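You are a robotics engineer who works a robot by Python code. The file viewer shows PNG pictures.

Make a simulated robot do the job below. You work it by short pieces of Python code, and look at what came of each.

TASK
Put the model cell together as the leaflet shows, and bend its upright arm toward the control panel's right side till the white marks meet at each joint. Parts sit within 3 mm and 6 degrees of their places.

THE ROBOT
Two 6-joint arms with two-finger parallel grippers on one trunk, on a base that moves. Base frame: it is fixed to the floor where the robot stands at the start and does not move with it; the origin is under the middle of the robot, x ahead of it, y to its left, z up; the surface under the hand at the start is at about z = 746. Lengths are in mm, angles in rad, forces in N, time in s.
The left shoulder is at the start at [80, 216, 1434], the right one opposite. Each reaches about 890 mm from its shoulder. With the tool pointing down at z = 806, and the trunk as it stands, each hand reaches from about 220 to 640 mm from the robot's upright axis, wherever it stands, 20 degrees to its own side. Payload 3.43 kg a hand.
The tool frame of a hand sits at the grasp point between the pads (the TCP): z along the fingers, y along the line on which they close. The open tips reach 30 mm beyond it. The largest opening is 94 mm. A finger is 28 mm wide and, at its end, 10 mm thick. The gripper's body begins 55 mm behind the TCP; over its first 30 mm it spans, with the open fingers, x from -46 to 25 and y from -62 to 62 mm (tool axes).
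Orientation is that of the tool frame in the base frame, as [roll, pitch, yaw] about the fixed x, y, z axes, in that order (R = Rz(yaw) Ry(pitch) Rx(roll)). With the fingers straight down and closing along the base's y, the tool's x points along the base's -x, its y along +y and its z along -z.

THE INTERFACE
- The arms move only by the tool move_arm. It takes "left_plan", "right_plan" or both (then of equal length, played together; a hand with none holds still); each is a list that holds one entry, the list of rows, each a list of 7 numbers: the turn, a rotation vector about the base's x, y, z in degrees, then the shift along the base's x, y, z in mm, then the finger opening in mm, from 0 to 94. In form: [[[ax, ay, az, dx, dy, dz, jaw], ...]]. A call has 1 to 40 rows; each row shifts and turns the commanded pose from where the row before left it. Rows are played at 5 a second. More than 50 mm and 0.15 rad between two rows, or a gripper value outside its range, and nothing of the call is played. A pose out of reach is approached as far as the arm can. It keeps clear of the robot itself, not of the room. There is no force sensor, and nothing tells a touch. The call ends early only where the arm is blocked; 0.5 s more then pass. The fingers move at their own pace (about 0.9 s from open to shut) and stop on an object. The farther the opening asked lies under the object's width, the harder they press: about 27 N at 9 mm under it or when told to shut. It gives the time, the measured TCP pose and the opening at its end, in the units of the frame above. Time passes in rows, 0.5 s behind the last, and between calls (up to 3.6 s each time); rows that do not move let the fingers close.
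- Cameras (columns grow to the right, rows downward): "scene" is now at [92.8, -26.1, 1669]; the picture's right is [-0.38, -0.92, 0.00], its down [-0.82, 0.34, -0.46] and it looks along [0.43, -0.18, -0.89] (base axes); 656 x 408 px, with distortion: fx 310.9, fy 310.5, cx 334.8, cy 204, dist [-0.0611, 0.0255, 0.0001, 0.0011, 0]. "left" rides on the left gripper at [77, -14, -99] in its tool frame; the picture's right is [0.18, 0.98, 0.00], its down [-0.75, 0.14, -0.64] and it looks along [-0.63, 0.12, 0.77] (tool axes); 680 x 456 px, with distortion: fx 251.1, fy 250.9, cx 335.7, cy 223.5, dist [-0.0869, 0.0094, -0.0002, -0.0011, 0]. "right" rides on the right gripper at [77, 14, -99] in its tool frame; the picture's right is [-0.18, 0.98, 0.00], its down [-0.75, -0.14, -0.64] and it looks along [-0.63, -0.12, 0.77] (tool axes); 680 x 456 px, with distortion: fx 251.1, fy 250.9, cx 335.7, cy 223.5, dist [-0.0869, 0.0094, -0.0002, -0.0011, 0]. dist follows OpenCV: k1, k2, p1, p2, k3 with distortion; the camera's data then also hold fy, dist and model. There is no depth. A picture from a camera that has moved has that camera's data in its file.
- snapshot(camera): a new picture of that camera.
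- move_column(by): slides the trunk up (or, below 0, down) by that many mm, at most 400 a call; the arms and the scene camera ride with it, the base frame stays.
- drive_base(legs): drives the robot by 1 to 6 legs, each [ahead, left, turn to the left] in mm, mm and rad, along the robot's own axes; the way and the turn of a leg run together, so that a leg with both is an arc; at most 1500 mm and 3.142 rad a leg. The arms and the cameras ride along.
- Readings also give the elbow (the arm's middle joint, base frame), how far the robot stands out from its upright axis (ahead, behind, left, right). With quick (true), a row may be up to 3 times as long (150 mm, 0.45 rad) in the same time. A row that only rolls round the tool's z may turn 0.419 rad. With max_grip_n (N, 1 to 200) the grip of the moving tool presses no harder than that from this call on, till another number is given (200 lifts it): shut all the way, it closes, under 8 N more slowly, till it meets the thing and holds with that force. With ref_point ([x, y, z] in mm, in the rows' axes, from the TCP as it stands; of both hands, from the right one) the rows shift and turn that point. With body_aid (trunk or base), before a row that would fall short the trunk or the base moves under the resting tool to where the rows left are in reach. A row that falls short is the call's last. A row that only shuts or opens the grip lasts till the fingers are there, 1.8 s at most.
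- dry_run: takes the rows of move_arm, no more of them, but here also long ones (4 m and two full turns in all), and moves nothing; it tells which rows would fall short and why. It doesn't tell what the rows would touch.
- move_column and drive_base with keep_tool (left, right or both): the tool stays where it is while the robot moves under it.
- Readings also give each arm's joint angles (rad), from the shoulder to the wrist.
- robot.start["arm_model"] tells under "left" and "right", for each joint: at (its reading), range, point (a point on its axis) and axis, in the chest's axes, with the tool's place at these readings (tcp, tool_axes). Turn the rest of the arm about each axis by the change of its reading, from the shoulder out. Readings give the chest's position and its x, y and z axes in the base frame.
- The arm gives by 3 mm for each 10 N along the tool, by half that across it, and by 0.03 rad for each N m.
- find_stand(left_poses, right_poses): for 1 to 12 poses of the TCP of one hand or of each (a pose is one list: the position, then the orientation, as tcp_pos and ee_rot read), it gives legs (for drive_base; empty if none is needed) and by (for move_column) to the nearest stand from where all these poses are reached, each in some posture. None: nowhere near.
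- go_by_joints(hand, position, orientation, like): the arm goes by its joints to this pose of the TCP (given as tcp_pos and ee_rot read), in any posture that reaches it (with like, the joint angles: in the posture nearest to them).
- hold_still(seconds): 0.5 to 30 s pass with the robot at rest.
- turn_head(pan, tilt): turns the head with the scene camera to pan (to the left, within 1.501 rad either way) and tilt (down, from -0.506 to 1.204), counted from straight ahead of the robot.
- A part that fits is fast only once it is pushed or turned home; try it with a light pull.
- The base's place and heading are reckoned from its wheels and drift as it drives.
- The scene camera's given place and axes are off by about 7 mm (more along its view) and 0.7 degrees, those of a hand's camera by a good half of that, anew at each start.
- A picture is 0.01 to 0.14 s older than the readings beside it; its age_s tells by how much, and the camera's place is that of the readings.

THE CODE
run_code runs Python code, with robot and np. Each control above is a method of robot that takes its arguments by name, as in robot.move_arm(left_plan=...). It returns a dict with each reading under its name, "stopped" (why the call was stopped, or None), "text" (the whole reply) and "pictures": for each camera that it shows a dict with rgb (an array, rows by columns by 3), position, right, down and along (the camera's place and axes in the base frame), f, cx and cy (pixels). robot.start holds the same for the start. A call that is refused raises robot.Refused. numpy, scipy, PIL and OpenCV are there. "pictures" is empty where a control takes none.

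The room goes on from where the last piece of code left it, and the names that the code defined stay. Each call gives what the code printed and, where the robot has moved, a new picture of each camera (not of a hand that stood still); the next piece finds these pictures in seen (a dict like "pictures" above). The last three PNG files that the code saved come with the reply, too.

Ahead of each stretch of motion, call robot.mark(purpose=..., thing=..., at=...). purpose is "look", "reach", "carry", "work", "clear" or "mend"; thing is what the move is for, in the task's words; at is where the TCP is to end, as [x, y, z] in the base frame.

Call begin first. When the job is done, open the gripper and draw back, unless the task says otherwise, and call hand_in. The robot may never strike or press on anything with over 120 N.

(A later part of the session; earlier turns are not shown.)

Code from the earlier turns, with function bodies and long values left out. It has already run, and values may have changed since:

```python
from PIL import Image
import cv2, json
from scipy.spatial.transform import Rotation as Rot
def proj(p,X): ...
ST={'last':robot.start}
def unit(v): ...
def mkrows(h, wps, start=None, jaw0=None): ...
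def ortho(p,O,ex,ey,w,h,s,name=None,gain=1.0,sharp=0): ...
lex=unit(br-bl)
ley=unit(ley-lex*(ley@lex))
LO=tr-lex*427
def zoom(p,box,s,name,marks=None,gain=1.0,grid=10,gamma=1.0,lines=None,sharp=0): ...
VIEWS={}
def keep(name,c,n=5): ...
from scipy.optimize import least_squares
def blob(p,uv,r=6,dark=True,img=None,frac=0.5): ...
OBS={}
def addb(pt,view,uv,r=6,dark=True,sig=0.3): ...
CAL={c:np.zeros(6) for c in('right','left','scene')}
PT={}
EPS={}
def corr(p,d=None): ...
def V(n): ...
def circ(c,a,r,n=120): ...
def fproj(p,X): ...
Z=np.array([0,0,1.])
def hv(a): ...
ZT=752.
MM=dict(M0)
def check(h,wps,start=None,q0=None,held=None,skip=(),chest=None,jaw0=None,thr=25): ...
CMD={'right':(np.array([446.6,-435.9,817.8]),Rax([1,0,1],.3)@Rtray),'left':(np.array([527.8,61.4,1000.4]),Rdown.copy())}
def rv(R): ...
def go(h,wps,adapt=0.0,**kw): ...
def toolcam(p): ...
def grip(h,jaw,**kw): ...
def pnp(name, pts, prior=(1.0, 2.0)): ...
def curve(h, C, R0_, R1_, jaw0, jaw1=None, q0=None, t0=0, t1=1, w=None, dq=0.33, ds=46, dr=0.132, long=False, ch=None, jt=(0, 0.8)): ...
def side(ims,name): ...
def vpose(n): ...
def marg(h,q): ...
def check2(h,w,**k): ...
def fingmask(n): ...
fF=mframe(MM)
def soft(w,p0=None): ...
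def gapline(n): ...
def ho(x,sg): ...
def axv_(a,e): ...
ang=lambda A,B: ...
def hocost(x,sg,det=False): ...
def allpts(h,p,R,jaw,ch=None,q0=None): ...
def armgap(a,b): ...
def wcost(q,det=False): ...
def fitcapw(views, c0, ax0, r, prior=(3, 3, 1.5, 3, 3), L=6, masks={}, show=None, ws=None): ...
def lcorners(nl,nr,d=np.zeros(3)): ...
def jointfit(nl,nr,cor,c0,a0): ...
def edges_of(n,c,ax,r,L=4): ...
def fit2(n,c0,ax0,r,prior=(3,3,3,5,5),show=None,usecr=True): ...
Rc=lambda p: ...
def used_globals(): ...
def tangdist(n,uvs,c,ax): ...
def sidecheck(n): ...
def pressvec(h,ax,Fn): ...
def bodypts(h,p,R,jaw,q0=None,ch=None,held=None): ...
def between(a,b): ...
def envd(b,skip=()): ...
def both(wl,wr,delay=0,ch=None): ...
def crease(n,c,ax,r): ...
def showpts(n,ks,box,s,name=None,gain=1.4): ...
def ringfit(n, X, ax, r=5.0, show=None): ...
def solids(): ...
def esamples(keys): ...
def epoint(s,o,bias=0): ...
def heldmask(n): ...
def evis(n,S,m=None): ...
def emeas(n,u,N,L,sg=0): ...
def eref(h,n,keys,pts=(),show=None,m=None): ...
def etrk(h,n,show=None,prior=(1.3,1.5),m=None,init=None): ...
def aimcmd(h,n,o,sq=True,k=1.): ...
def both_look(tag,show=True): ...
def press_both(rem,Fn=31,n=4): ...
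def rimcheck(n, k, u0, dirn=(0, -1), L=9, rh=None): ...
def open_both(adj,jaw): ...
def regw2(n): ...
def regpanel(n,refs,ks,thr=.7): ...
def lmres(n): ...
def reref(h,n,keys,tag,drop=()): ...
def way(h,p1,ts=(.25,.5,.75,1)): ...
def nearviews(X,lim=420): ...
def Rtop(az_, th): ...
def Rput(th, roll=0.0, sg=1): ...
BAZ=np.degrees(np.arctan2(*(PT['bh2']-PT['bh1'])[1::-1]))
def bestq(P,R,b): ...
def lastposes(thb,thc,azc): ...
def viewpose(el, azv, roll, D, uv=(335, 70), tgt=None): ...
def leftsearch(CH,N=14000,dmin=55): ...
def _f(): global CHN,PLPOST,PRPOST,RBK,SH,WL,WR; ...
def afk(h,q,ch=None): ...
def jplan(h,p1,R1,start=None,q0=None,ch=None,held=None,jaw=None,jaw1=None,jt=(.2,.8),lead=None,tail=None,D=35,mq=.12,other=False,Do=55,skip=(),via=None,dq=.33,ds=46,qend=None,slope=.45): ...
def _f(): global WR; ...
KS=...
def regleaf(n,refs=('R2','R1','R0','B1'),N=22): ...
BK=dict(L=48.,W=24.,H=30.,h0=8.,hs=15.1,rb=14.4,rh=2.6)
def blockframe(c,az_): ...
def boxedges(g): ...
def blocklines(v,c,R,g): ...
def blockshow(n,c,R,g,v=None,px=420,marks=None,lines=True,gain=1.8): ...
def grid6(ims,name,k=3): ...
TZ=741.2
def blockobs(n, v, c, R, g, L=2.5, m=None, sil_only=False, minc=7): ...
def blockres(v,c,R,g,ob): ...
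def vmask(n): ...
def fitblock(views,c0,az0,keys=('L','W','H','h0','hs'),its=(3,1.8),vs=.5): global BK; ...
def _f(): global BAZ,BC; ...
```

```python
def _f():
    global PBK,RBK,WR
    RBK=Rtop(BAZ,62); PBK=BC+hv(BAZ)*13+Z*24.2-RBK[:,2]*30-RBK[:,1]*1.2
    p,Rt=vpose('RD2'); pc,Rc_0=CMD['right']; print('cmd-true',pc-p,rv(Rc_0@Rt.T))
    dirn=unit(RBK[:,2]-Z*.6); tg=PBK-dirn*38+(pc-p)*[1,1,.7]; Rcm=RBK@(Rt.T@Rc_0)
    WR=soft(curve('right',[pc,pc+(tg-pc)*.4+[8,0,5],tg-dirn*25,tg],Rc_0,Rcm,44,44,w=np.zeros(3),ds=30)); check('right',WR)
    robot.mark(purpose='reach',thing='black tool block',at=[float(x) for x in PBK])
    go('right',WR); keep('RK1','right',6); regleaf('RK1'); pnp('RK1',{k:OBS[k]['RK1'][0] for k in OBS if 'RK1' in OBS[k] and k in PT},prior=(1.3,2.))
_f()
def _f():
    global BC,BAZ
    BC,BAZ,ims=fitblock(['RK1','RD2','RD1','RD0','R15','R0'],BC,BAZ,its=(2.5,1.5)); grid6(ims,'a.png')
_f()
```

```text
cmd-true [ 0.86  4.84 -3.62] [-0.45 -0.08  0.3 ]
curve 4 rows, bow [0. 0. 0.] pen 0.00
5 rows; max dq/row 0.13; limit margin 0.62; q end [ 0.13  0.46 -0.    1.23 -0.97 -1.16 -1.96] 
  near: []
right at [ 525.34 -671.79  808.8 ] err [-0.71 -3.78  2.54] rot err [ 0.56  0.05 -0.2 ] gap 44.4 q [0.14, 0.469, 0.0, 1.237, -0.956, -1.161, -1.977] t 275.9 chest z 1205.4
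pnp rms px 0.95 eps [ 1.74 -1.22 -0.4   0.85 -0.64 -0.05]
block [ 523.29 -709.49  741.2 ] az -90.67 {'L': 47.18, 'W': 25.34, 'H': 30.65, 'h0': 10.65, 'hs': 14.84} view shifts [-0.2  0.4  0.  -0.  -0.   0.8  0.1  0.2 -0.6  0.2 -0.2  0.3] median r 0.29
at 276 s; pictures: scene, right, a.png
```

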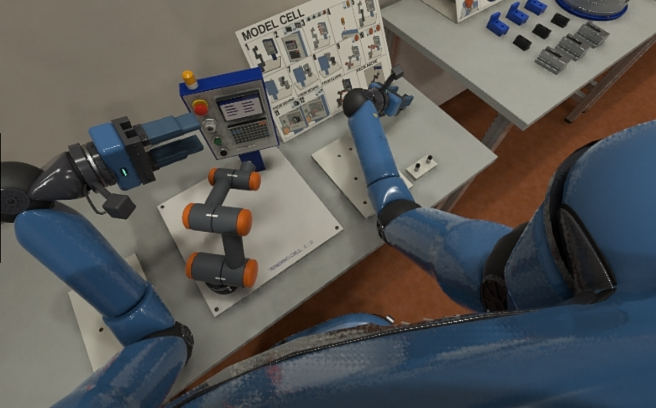

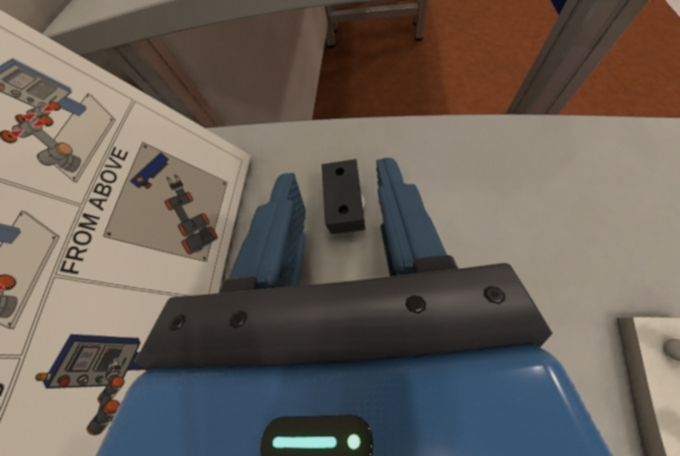

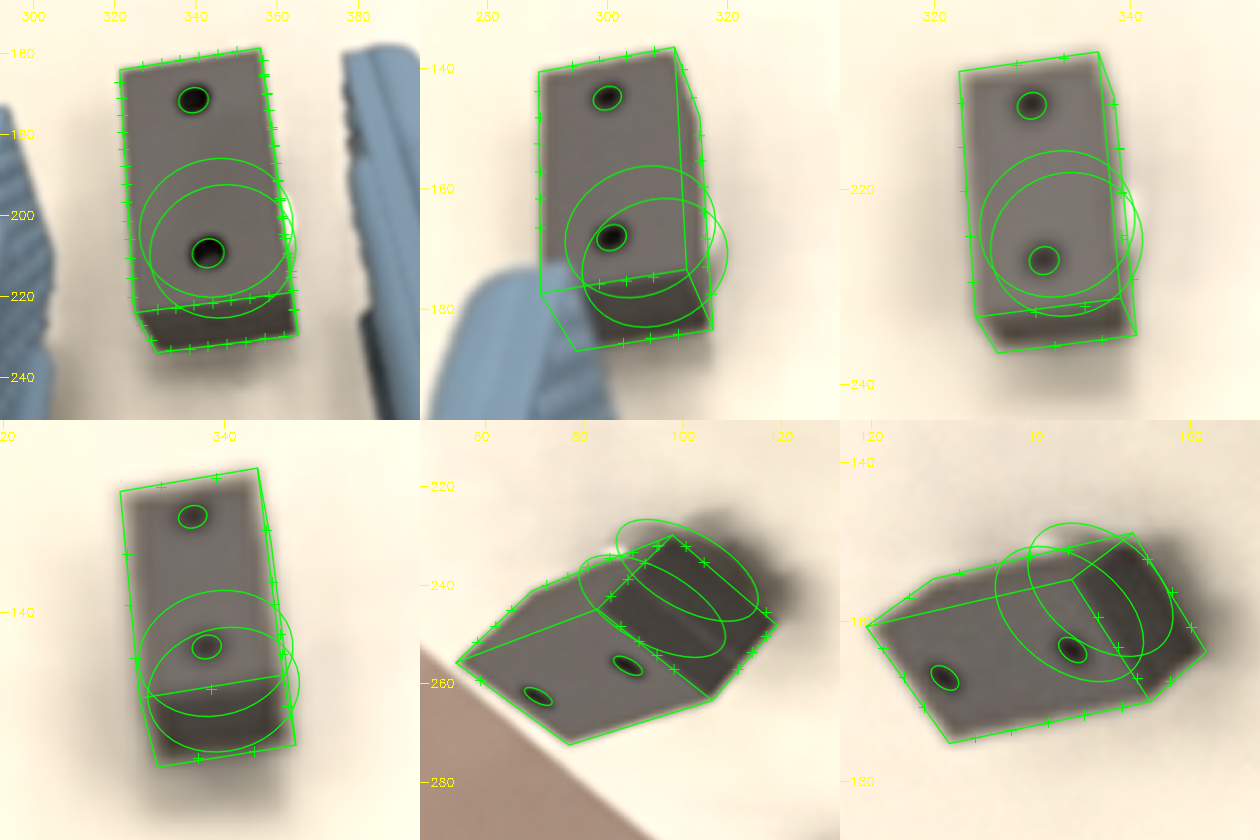

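```python
def pnp2(n,prior=(1.3,2.),thr=.9):
    for it in range(3):
        d={k:OBS[k][n][0] for k in OBS if n in OBS[k] and k in PT and len(OBS[k])>1}; pnp(n,d,prior=prior); r={k:np.linalg.norm(d[k]-proj(V(n),PT[k])[0]) for k in d}; bad=[k for k in r if r[k]>max(thr,.5*max(r.values()))]
        if not bad: break
        print('drop',{k:round(r[k],1) for k in bad})
        for k in bad: OBS[k].pop(n)
    print(n,len(d),'landmarks'); return vpose(n)
def _f():
    global BC,BAZ
    pnp2('RK1'); showpts('RK1',[k for k in OBS if 'RK1' in OBS[k]],(0,0,340,300),3,'b.png',gain=1.1)
    BC,BAZ,ims=fitblock(['RK1','RD2','RD1','RD0','R15','R0'],BC,BAZ,its=(2.,1.5))
_f()
```

```text
pnp rms px 0.95 eps [ 1.74 -1.22 -0.4   0.85 -0.64 -0.05]
drop {'lf790_322': np.float64(4.9)}
pnp rms px 0.27 eps [ 1.45 -1.29 -0.24  0.38 -0.19  0.09]
drop {'lf718_358': np.float64(1.2)}
pnp rms px 0.13 eps [ 1.32 -1.27 -0.12  0.56 -0.07  0.19]
RK1 12 landmarks
block [ 523.4  -709.74  741.2 ] az -90.68 {'L': 47.2, 'W': 25.36, 'H': 30.38, 'h0': 10.35, 'hs': 14.85} view shifts [ 0.   0.3 -0.  -0.  -0.1  0.6  0.   0.2 -0.5  0.1 -0.2  0.3] median r 0.28
at 276 s; pictures: b.png
```

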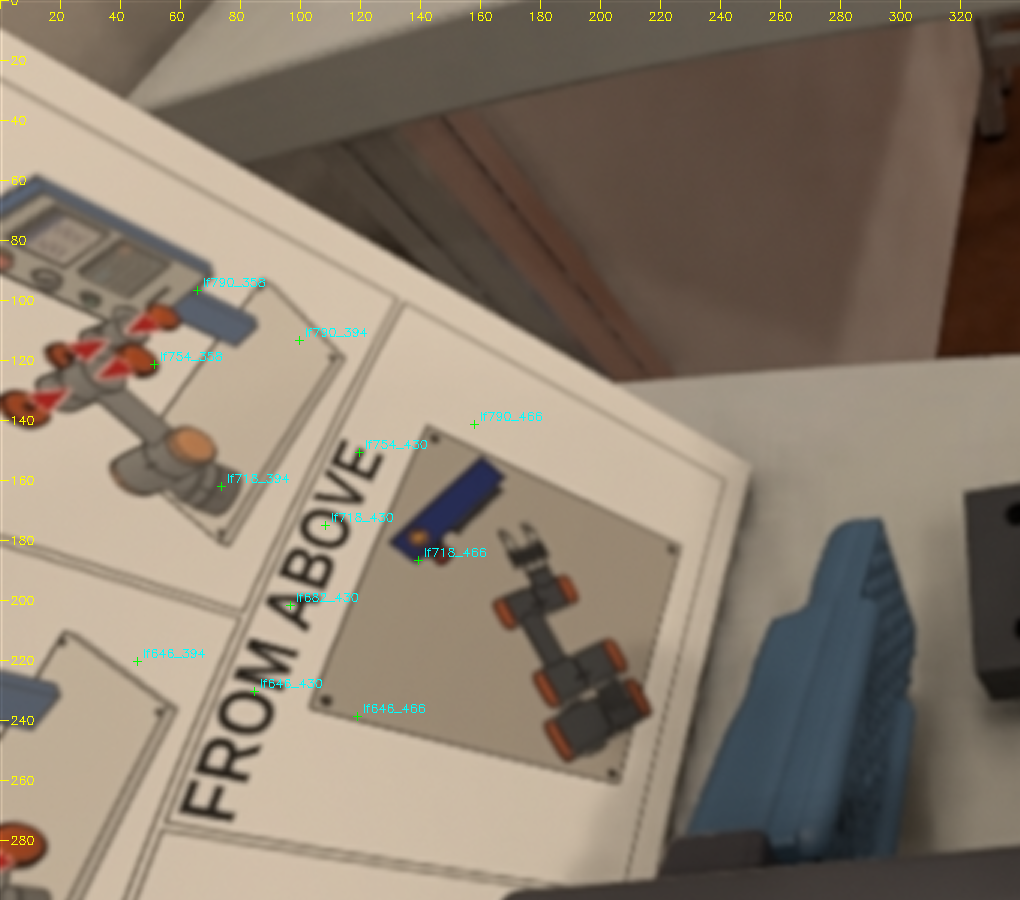

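```python
def blockin(n,c0,R0_,prior=(2,2,2,1.5,1.5,1.5),its=(2.5,1.5),show=None,m=None):
    # the block in the tool frame, from one picture
    tc_=toolcam(VIEWS[n]); x=np.zeros(6); un=lambda x:(c0+R0_@x[:3]+(R0_-R0_@Rot.from_rotvec(np.radians(x[3:])).as_matrix())@np.array([0,0,25.]),R0_@Rot.from_rotvec(np.radians(x[3:])).as_matrix())
    for L in its:
        ob=blockobs(n,tc_,*un(x),BK,L=L,m=m or fingmask(n))
        if len(ob[1])<2: ob=(ob[0],[(s,blob(VIEWS[n],proj(tc_,un(x)[0]+un(x)[1]@np.array([s*BK['hs'],0,BK['H']]))[0],9)) for s in(1,-1)])
        s=least_squares(lambda x:np.r_[blockres(tc_,*un(x),BK,ob),x/prior],x,loss='cauchy',f_scale=1.2); x=s.x
    c,R=un(x); print(n,len(ob[0]),'edges; shift',x,'foot at',c,'holes',np.array([u for s,u in ob[1]]).round(2).tolist(),'median r %.2f'%np.median(np.abs(s.fun)))
    if show is not None: show.append(blockshow(n,c,R,BK,v=tc_,px=600,marks=[o[2] for o in ob[0]]))
    return c,R
def _f():
    global PBK,RBK,BIN
    RBK=Rtop(BAZ,62); PBK=BC+hv(BAZ)*13+Z*24.8-RBK[:,2]*30-RBK[:,1]*1.2
    p,Rt=vpose('RK1'); pc,Rc_0=CMD['right']; print('cmd-true',pc-p,rv(Rc_0@Rt.T)); tg=PBK+(pc-p); Rcm=RBK@(Rt.T@Rc_0)
    go('right',[(pc+(tg-pc)*t,Rcm,None,50) for t in(.35,.68,.9,1)])
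    keep('RK2','right',6); regleaf('RK2'); p,Rt=pnp2('RK2'); c,R=blockframe(BC,BAZ); c0,R0_=Rt.T@(c-p),Rt.T@R; print('true-target',p-PBK,rv(Rt@RBK.T),'foot in tool',c0)
    sh=[]; BIN=blockin('RK2',c0,R0_,prior=(1,1,.6,.2,.2,.4),show=sh); side(sh,'a.png')
    e=BIN[0]-RBK.T@(BC-PBK); print('off plan',e)
    if np.abs(e).max()<2:
        grip('right',13); keep('RK3','right',6); regleaf('RK3'); p,Rt=pnp2('RK3'); print('foot by map',Rt.T@(c-p),rv((Rt.T@R).T@BIN[1]))
        BIN=blockin('RK3',*BIN,prior=(1,1,.6,.3,.3,1),show=sh); side(sh,'a.png')
_f()
```

```text
cmd-true [ 1.54  4.7  -3.37] [-0.56 -0.11  0.18]
right at [ 525.6  -694.79  778.45] err [-0.7  -3.22  1.73] rot err [ 0.68  0.12 -0.04] gap 44.4 q [0.175, 0.518, 0.0, 1.061, -0.995, -1.061, -1.883] t 277.6 chest z 1205.4
no lf790_394 0.768743
pnp rms px 0.16 eps [ 0.01 -1.98 -0.58  0.22 -0.23  0.32]
RK2 4 landmarks
true-target [ 0.91  0.38 -0.7 ] [0.12 0.07 0.15] foot in tool [-27.15   2.1   30.23]
RK2 125 edges; shift [-0.13 -0.01  0.81  0.04  0.7  -0.13] foot at [-26.63   2.09  29.47] holes [[337.45, 175.97], [341.68, 224.17]] median r 0.20
off plan [ 1.37  0.89 -0.7 ]
gap 29.6 t 278.4 None
no lf682_430 0.670979
pnp rms px 0.27 eps [ 0.85 -1.93  0.16  0.96  0.02 -0.17]
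RK3 5 landmarks
foot by map [-27.59   2.46  30.92] [ 0.15  0.69 -0.14]
RK3 61 edges; shift [ 0.32 -0.02 -0.61 -0.01  0.24 -1.92] foot at [-27.08   2.11  29.94] holes [[338.5, 176.01], [340.74, 223.72]] median r 0.15
at 278 s; pictures: scene, right, a.png
```

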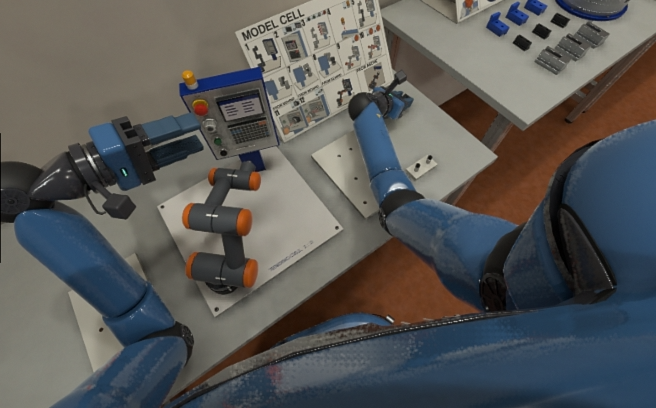

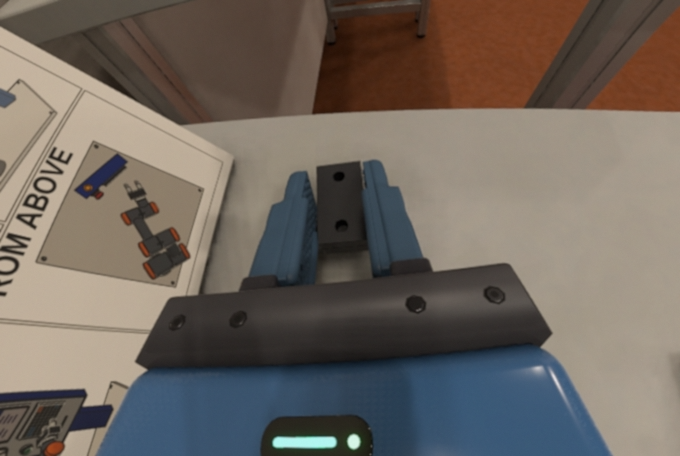

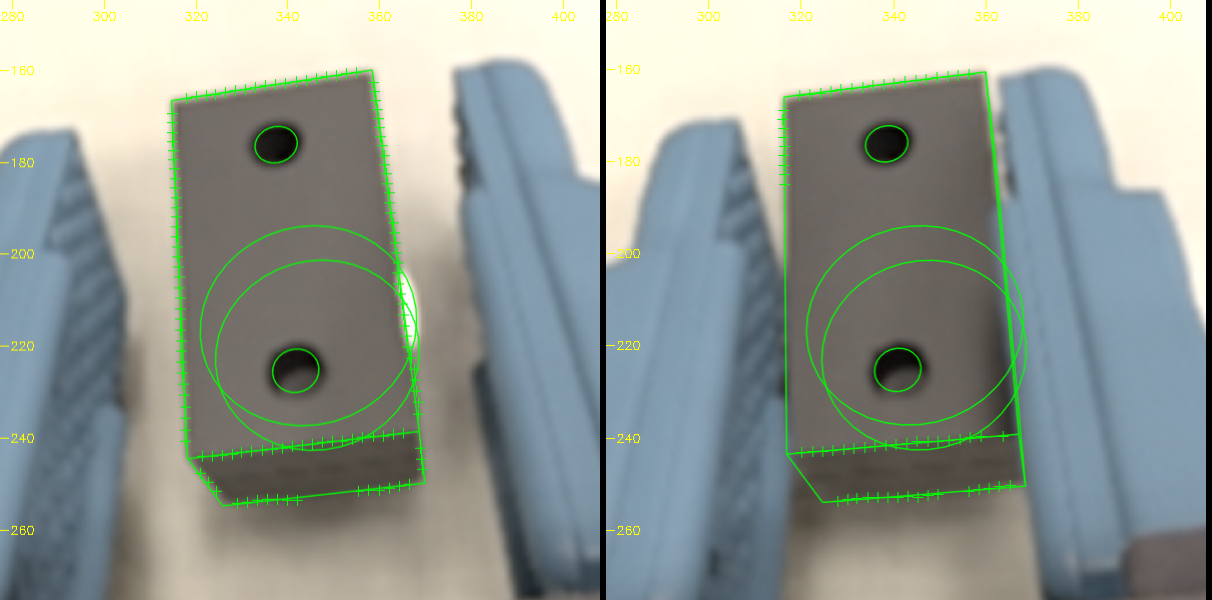

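```python
def _f():
    global BIN
    pc,Rc_0=CMD['right']; tg=pc+Z*3.2+hv(BAZ)*1.5+Rc_0[:,1]*.6
    robot.mark(purpose='mend',thing='black tool block: grip its box instead of its round base',at=[float(x) for x in tg])
    go('right',[(pc,None,35,50),(pc+(tg-pc)*.6,None,35,50),(tg,None,35,50),(tg,None,13,50)])
    keep('RK4','right',6); regleaf('RK4'); p,Rt=pnp2('RK4'); c,R=blockframe(BC,BAZ); print('foot by map',Rt.T@(c-p),rv((Rt.T@R).T@BIN[1])); sh=[]
    BIN=blockin('RK4',Rt.T@(c-p),Rt.T@R,prior=(1,1,.6,.3,.3,2),its=(3.5,2.5,1.5),show=sh); side(sh,'a.png')
_f()
```

```text
right at [ 525.17 -696.27  782.35] err [-0.51 -3.21  2.43] rot err [ 0.69  0.15 -0.  ] gap 29.4 q [0.178, 0.518, 0.0, 1.072, -0.988, -1.065, -1.897] t 280.3 chest z 1205.4
no lf682_430 0.696718
pnp rms px 0.21 eps [ 0.93 -0.84  0.31  0.6   0.04 -0.06]
RK4 5 landmarks
foot by map [-30.82   0.84  31.08] [-0.03  0.91 -1.98]
RK4 60 edges; shift [-0.02 -0.97  0.85 -0.09  0.78 -1.62] foot at [-30.24   1.84  30.35] holes [[338.76, 180.48], [341.22, 228.11]] median r 0.20
at 280 s; pictures: scene, a.png
```

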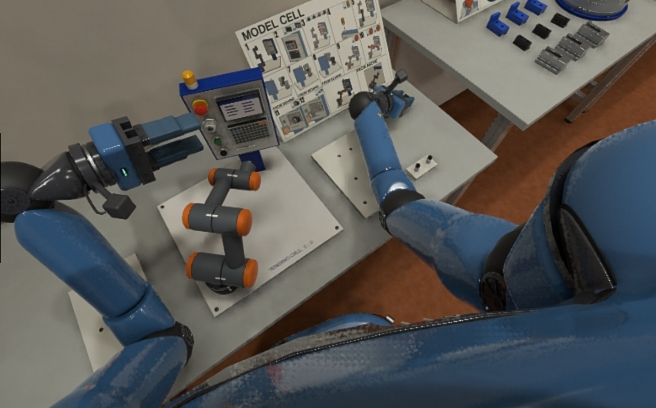

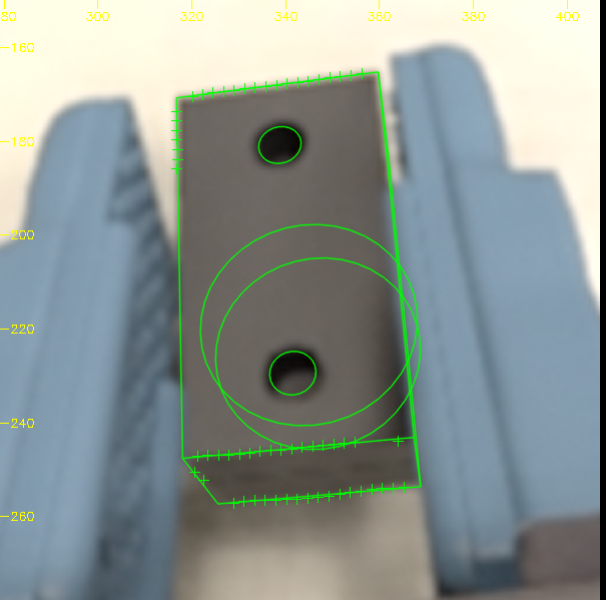

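```python
def _f():
    ims=[]
    for n in('RK2','RK4'):
        tc_=toolcam(VIEWS[n]); g=VIEWS[n]['st']['right_finger_gap']/2
        L=[fproj(tc_,np.array([[14,s*g+1.2,-30],[14,s*g+1.2,30],[-14,s*g+1.2,30],[-14,s*g+1.2,-30]],float)) for s in(1,-1)]
        ims.append(zoom(VIEWS[n],(285,150,400,290),5.8,None,gain=1.5,gamma=.9,sharp=1.,lines=L if n=='RK2' else None))
    side(ims,'a.png')
    keep('SK4','scene',10); v=V('SK4'); u=proj(v,BC+Z*20)[0]; keep('LK4','left',8); u2=proj(V('LK4'),BC+Z*20)[0]
    side([zoom(VIEWS['SK4'],(u[0]-25,u[1]-25,u[0]+25,u[1]+25),12,None,gain=1.8,sharp=1),zoom(VIEWS['LK4'],(u2[0]-25,u2[1]-25,u2[0]+25,u2[1]+25),12,None,gain=1.6,sharp=1)],'b.png')
    print(BIN[1], np.degrees(BIN[1][1]))
_f()
```

```text
[[ 0.46  0.02  0.89]
 [ 0.03 -1.    0.  ]
 [ 0.89  0.03 -0.46]] [  1.83 -57.27   0.03]
at 280 s; pictures: a.png, b.png
```

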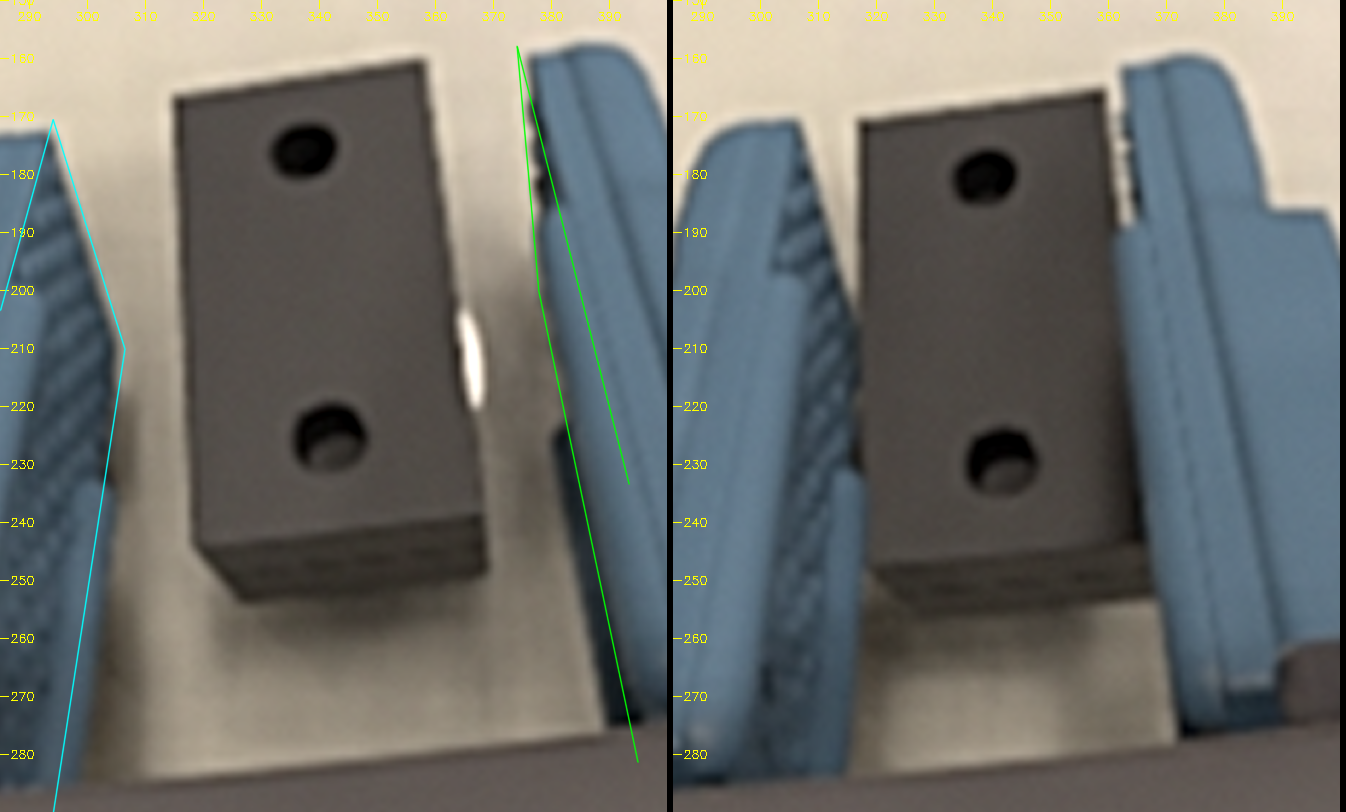

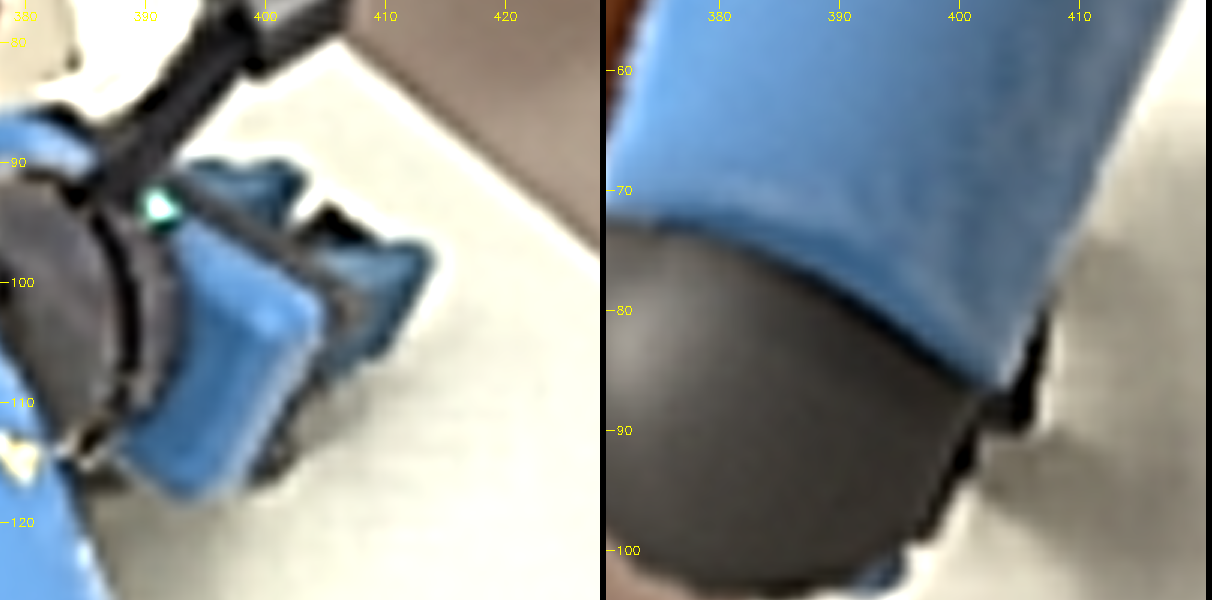

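```python
print([(n,VIEWS[n]['st']['right_finger_gap']) for n in VIEWS if 'st' in VIEWS[n] and VIEWS[n]['cam']=='right'])
print(ST['last']['text'])
def _f():
    ims=[]
    for n in('R15','R4','R3','R0'):
        c,R=blockframe(BC,BAZ); v=V(n); u=proj(v,BC+Z*14)[0]; r=30*251/np.linalg.norm(BC-v['position'])/max(.5,unit(BC-v['position'])@v['along'])
        ims.append(cv2.resize(zoom(VIEWS[n],(u[0]-r,u[1]-r,u[0]+r,u[1]+r),600/2/r,None,gain=1.4,gamma=.7,sharp=1),(600,600)))
    grid6(ims,'a.png',2)
    Image.fromarray(np.hstack([ortho(V(n),LO+lex*68+ley*208,lex,ley,26,24,24,None,gain=1.5,sharp=1) for n in('R2',)]+[ortho(V('R2'),LO+lex*48+ley*245,lex,ley,32,24,24,None,gain=1.5,sharp=1)])).save('b.png')
_f()
```

```text
[('R3', 94.3), ('R4', 94.3), ('R5', 94.3), ('R6', 83.2), ('R7', 83.1), ('R8', 83.1), ('R9', 83.1), ('R10', 83.1), ('R11', 83.1), ('R12', 83.1), ('R13', 83.1), ('R14', 93.7), ('R15', 93.7), ('R16', 82.7), ('R17', 82.7), ('R18', 82.7), ('R19', 82.7), ('R20', 82.7), ('B1', 38.8), ('B2', 35.8), ('B3', 18.6), ('B4', 18.6), ('B5', 18.6), ('B6', 18.6), ('B7', 18.6), ('B8', 18.6), ('B9', 18.6), ('B9p', 18.6), ('G1', 35.5), ('G2', 35.5), ('G3', 18.5), ('G5', 17.9), ('G5b', 17.9), ('G6', 17.9), ('G8', 17.9), ('G9', 18.4), ('G9p', 18.4), ('W1', 40.6), ('W2', 40.6), ('W3', 20.6), ('W5', 20.6), ('W6', 20.6), ('W8', 20.6), ('W9', 20.6), ('W9p', 20.6), ('E1', 43.5), ('E2', 43.5), ('E3', 22.6), ('E5', 22.6), ('E6', 22.6), ('E8', 22.6), ('E9', 22.6), ('E9p', 22.6), ('R21', 61.5), ('F1', 49.7), ('F2', 49.7), ('F3', 22.6), ('F4', 22.6), ('F5', 22.6), ('F6', 22.6), ('F8', 22.6), ('F9', 22.6), ('F9p', 22.6), ('F10', 22.6), ('F11', 37.4), ('R22', 37.4), ('RN1', 37.4), ('RN2', 37.4), ('RN3', 37.4), ('RN4', 37.4), ('RN5', 37.4), ('RN6', 37.4), ('RM1', 37.4), ('RM2', 37.4), ('RM3',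 37.4), ('RM4', 37.4), ('RM5', 37.4), ('RM6', 37.4), ('RM7', 37.4), ('RW1', 51.3), ('RW2', 39.2), ('RW3', 35.5), ('RB1', 39.2), ('RB2', 72.6), ('RC1', 72.6), ('RC2a', 72.6), ('RC2b', 52.9), ('RC3', 52.9), ('RC4', 52.9), ('RC5', 52.9), ('RC6', 52.9), ('RC7', 52.9), ('RC8', 52.9), ('RC9', 52.9), ('RC10', 68.1), ('RC11', 68.1), ('RF1', 68.1), ('RF2', 68.1), ('RF3', 53.8), ('RF4', 53.8), ('RH1', 53.8), ('RH2', 53.8), ('RH3', 53.8), ('RS1', 65.7), ('RS2', 65.7), ('RS3', 65.7), ('RS4', 65.7), ('RS5', 65.7), ('RE1', 59.7), ('RE2a', 59.7), ('RE2b', 45.2), ('RE3', 45.2), ('RE4', 45.2), ('RE5', 45.2), ('RE6', 45.2), ('RE7', 45.2), ('RE8', 58.3), ('RW2a', 51.3), ('RW2b', 35.5), ('RW4', 35.5), ('RW5', 35.5), ('RW6', 35.5), ('RW7', 35.5), ('RW8', 35.5), ('RW9', 50.7), ('RD0', 44.4), ('RD1', 44.4), ('RD2', 44.4), ('RK1', 44.4), ('RK2', 44.4), ('RK3', 29.6), ('RK4', 29.4)]
time_s: 280.3
left_tcp_pos: [568.1, -111.9, 1078.5]
left_ee_rot: [-1.815, 0.127, 2.976]
left_finger_gap: 39.7
left_joint angles: [0.15, 0.318, 0.0, 2.302, 1.326, -1.712, 0.918]
left_elbow: [408.1, 134.5, 873.9]
right_tcp_pos: [525.3, -696.7, 781.9]
right_ee_rot: [-3.14, -1.078, -1.58]
right_finger_gap: 29.4
right_joint angles: [0.178, 0.518, 0.0, 1.072, -0.988, -1.065, -1.897]
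right_elbow: [260.2, -335.0, 911.5]
right joints allow a turn about the tool's z of: [4.887, -1.047]
trunk travel left (down, up): [-537.0, 303.0]
robot x, y, heading: [107.0, 13.0, -0.425]
stands out: [711.0, 404.0, 355.0, 515.0]
chest position: [106.8, 14.4, 1205.4]
chest axes: [[0.9106, -0.4133, -0.0003], [0.4133, 0.9106, 0.0], [0.0002, -0.0002, 1.0]]
head pan, tilt: [-0.394, 1.091]
at 280 s; pictures: a.png, b.png
```

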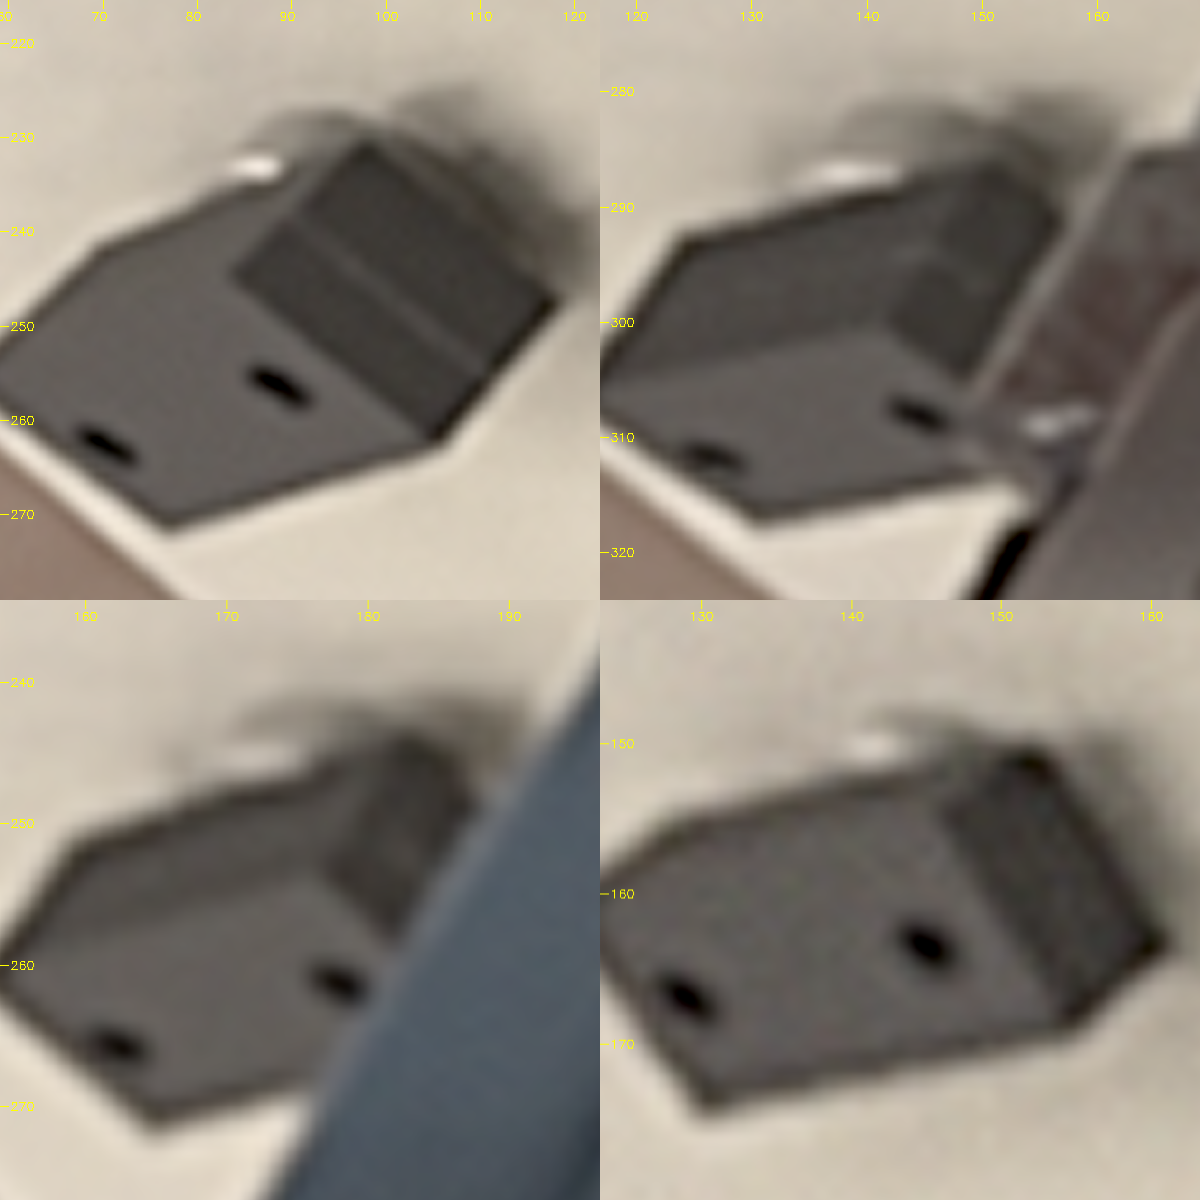

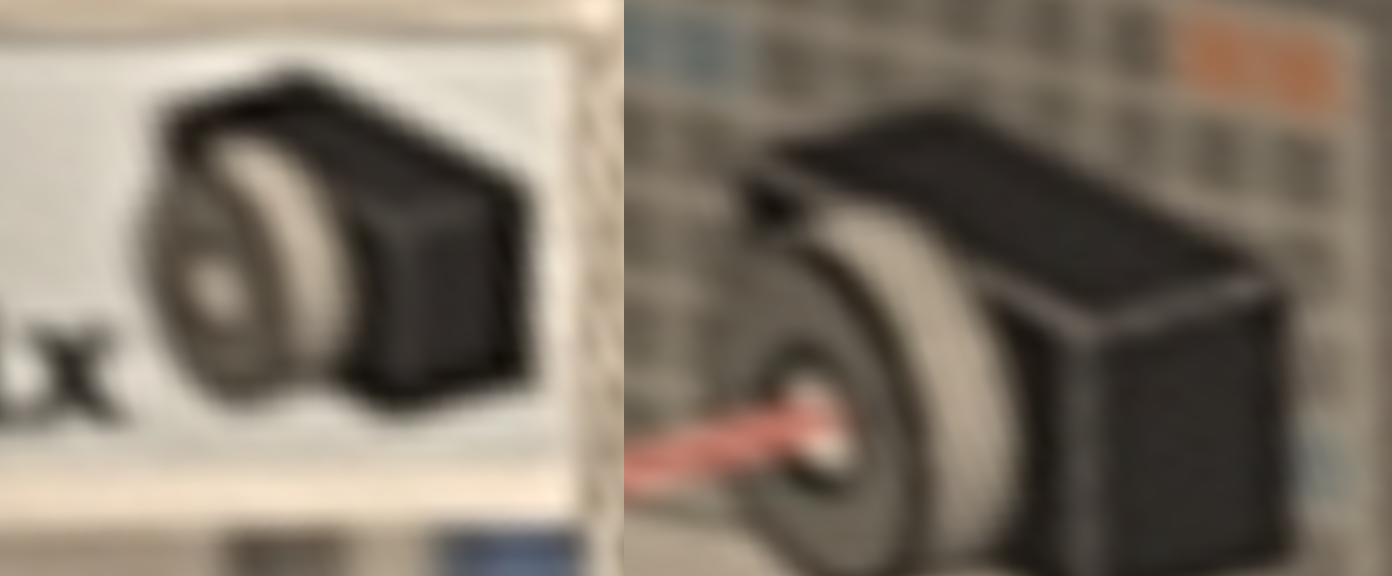

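```python
def blockpts():
    g=BK; X=[[sx*g['L']/2*f,sy*g['W']/2,z] for sx in(1,-1) for f in(1,.4) for sy in(1,-1) for z in(g['h0'],g['H'])]+list(circ(np.zeros(3),Z,15,10)[:-1])
    return np.array(X)@BIN[1].T+BIN[0]
def blockpose(ov,ol,oz=0.,Fp=None):
    d3,l=fF['d3'],fF['l']; Rb=np.array([l,np.cross(d3,l),d3]).T; R=Rb@BIN[1].T; Fp=fF['F'] if Fp is None else Fp
    return Fp+d3*ov+l*ol+np.cross(d3,l)*oz-R@BIN[0],R
def _f():
    global WR,OFFR
    print(fF['d3'],MM['t1']+MM['t2']+MM['t3'])
    p,Rt=vpose('RK4'); pc,Rc_0=CMD['right']; print('cmd-true',pc-p,rv(Rc_0@Rt.T)); OFFR=np.array([.8,3.9,-1.5])
    for ov,ol in((14,-70),(12,0),(0,0),(-9,0)):
        p1,R1=blockpose(ov,ol); b=bodypts('right',p1,R1,30,q0=np.array([0,0,0,1.5,1.5,-1.5,-2.8])); print(ov,ol,p1,marg('right',b[2]).min().round(2),b[2][0],envd(b))
    p1,R1=blockpose(14,-70); up=pc+Z*14
    WR=[(pc+Z*5,Rc_0,13,50),(up,Rc_0,13,50)]+soft(jplan('right',p1+OFFR,R1,start=(up,Rc_0),held=blockpts(),jaw=30,lead=Z-hv(BAZ)*.6,tail=fF['l'],D=38,other=True,qend=np.array([0,0,0,1.5,1.5,-1.5,-2.8])))
    WR=[(w[0],w[1],13,50) for w in WR]; check2('right',WR,held=blockpts()); print(np.array([w[0] for w in WR]).round()[::3])
    print(robot.dry_run(right_plan=[mkrows('right',WR,start=CMD['right'])])['text'][:300])
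_f()
```

```text
[ 0.6  -0.8   0.01] 89.58634659045079
cmd-true [ 1.25  3.78 -3.1 ] [-0.64 -0.21 -0.03]
14 -70 [ 529.03 -289.48  923.3 ] 0.14 [ 0.21  0.23 -0.    1.63  1.65 -1.74 -2.86] [(56, 'capsR'), (56, 'keys'), (57, 'ha')]
12 0 [ 584.08 -246.21  923.29] 0.11 [ 0.06  0.3  -0.    1.54  1.6  -1.6  -2.89] [(22, 'fpeg'), (27, 'ha'), (27, 'keys')]
0 0 [ 576.94 -236.56  923.2 ] 0.12 [ 0.05  0.27 -0.    1.58  1.6  -1.59 -2.88] [(13, 'fpeg'), (15, 'ha'), (31, 'wB')]
-9 0 [ 571.58 -229.33  923.14] 0.13 [ 0.04  0.24 -0.    1.62  1.6  -1.58 -2.87] [(6, 'ha'), (11, 'fpeg'), (22, 'wB')]
jplan 21 rows, length 448, z 794..922, margin 0.14, min|q6| 1.09 near [(1, 'table', 0.0), (36, 'capsR', 1.0), (37, 'ha', 1.0), (43, 'fpeg', 1.0), (43, 'panel', 0.72), (45, 'wB', 1.0)] q end [ 0.2   0.23 -0.    1.64  1.65 -1.73 -2.86]
24 rows; max dq/row 0.25; limit margin 0.14; q end [ 0.2   0.23 -0.    1.64  1.65 -1.73 -2.86] 
  near: [((-10.5, 0), ('held', 'table')), ((4.1, 0), ('finger', 'table')), ((14.9, 0), ('body', 'table'))]
  margin 0.14 joint 6 row 23
[[ 526. -693.  785.]
 [ 523. -647.  838.]
 [ 531. -597.  849.]
 [ 544. -539.  857.]
 [ 552. -474.  868.]
 [ 550. -410.  884.]
 [ 536. -354.  902.]
 [ 520. -308.  919.]]
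every row is in reach
at 280 s; pictures: scene
```

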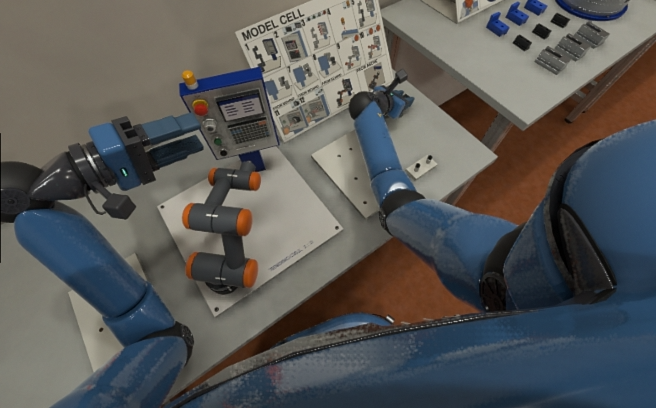

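```python
def _f():
    global BIN
    robot.mark(purpose='carry',thing='black tool block to the flange',at=[float(x) for x in blockpose(0,0)[0]])
    go('right',WR[:2]); keep('RK5','right',5); b=blockin('RK5',*BIN,prior=(1,1,1,1,1,1),its=(3,1.5)); d=np.abs(b[0]-BIN[0]).max(); a=np.abs(rv(b[1]@BIN[1].T)).max(); print('moved',d,a)
    if d<1.5 and a<1.5:
        go('right',WR[2:]); keep('RK6','right',8); keep('LK6','left',8); keep('SK6','scene',6); sh=[]; blockin('RK6',*BIN,prior=(1,1,1,1,1,1),its=(3,1.5),show=sh)
        Image.fromarray(np.vstack([showpts(n,KS+[fF['F'],fF['F']+fF['d3']*7],(0,0,680,280),2,gain=1.3) for n in('RK6','LK6')])).save('a.png')
_f()
```

```text
right at [ 525.31 -696.91  797.95] err [-0.37 -3.85  4.03] rot err [ 0.73  0.09 -0.02] gap 29.4 q [0.178, 0.515, 0.0, 1.127, -0.965, -1.093, -1.944] t 281.3 chest z 1205.4
RK5 59 edges; shift [ 0.15  0.01 -0.21 -0.63 -0.02 -0.13] foot at [-30.36   2.12  30.58] holes [[338.75, 180.48], [341.15, 228.08]] median r 0.19
moved 0.2720443374564756 0.503319966273888
right at [ 528.89 -290.02  924.57] err [-0.94 -4.44  2.76] rot err [-0.48  0.09  0.44] gap 29.4 q [0.209, 0.239, 0.0, 1.632, 1.642, -1.744, -2.857] t 286.1 chest z 1205.4
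RK6 61 edges; shift [ 0.26 -0.02 -0.67 -0.37 -0.65  0.09] foot at [-30.59   2.04  31.13] holes [[338.69, 180.42], [341.59, 229.54]] median r 0.17
at 286 s; pictures: scene, right, a.png
```

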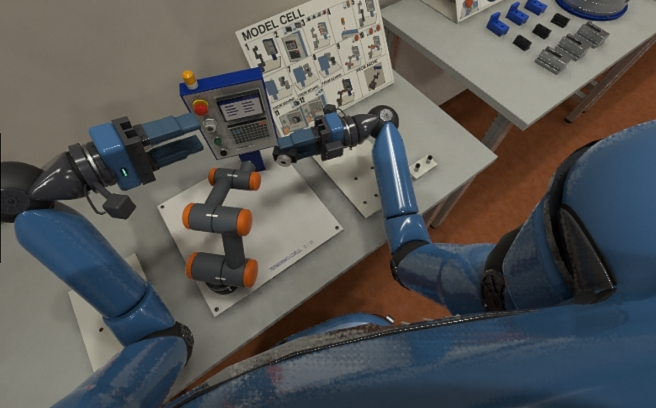

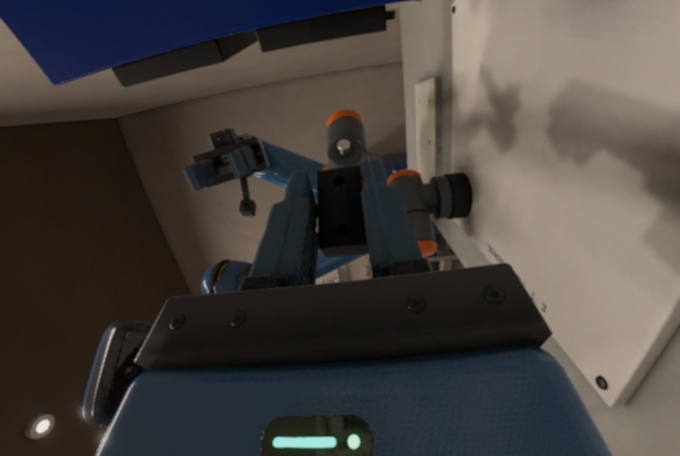

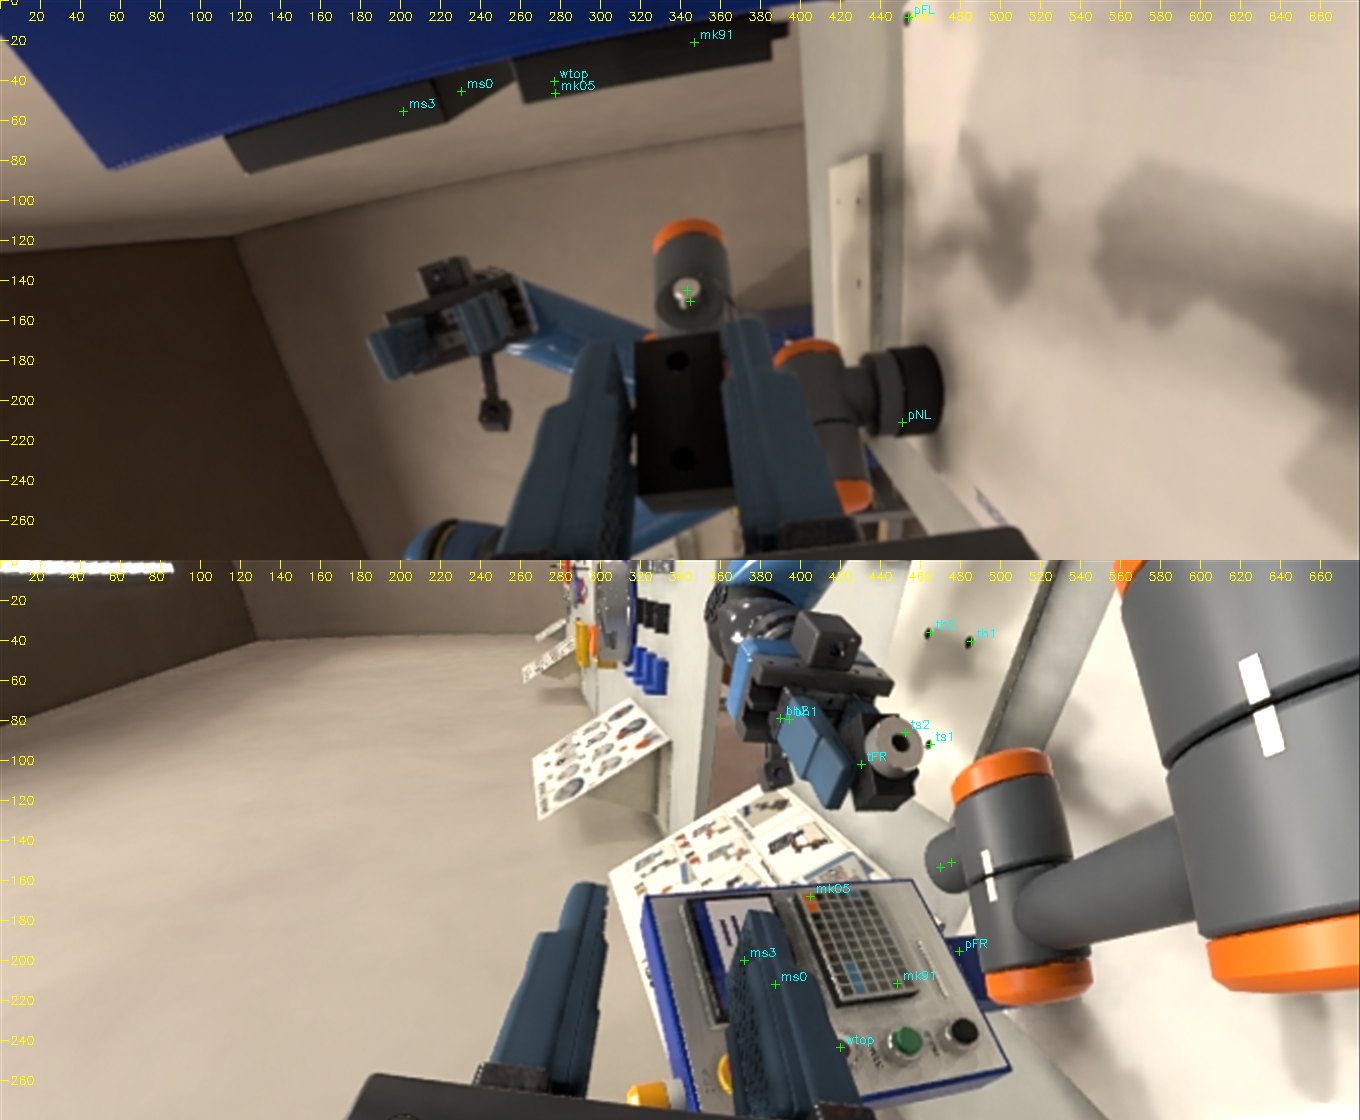

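```python
def _f():
    PK=[k for k in PT if k[:2] in('mk','ms')]; regpanel('LK6',('LD2',),[k for k in PK if 'LD2' in OBS[k]],thr=.8)
    for k in('ts1','th1','th2'): addb(k,'LK6',proj(V('LK6'),PT[k])[0]+[-1,0.5],r=3.2)
    addb('pFL','LK6',proj(V('LK6'),PT['pFL'])[0],r=6); pnp2('LK6')
    print(proj(V('RK6'),PT['pNR'])[0]); addb('pNR','RK6',(601,382),r=9); addb('pFL','RK6',(453.5,9),r=4); lmres('RK6')
    def mlines(n,ks):
        v=V(n); C=solids(); L=[]
        for k in ks:
            a,b,r=C[k]; L+=[fproj(v,circ(a,b-a,r)),fproj(v,circ(b,b-a,r))]
        return L+[fproj(v,circ(fF['F']+fF['d3']*z,fF['d3'],4)) for z in(0,7)]
    globals()['mlines']=mlines
    side([zoom(VIEWS['RK6'],(310,100,380,180),9,None,gain=2.2,gamma=.8,sharp=.7),zoom(VIEWS['RK6'],(310,100,380,180),9,None,gain=2.2,gamma=.8,lines=mlines('RK6',['ha','wA','capwL']))],'a.png')
    side([zoom(VIEWS['LK6'],(400,60,500,180),7,None,gain=1.4,gamma=.8,sharp=.7),zoom(VIEWS['LD1'],(570,110,670,210),6,None,gain=1.4,gamma=.8,sharp=.7,lines=mlines('LD1',['ha','wA','wB']))],'b.png')
_f()
```

```text
pnp rms px 0.33 eps [0.16 0.05 0.27 3.38 0.88 1.69]
drop {'mk91': np.float64(1.0), 'mk93': np.float64(0.9)}
pnp rms px 0.25 eps [-0.02 -0.15  0.49  3.13  1.43  1.75]
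LK6 16 landmarks
[601.88 381.66]
RK6 {'pFL': [-1.0, 0.8], 'pNR': [-0.6, 0.7]}
at 286 s; pictures: a.png, b.png
```

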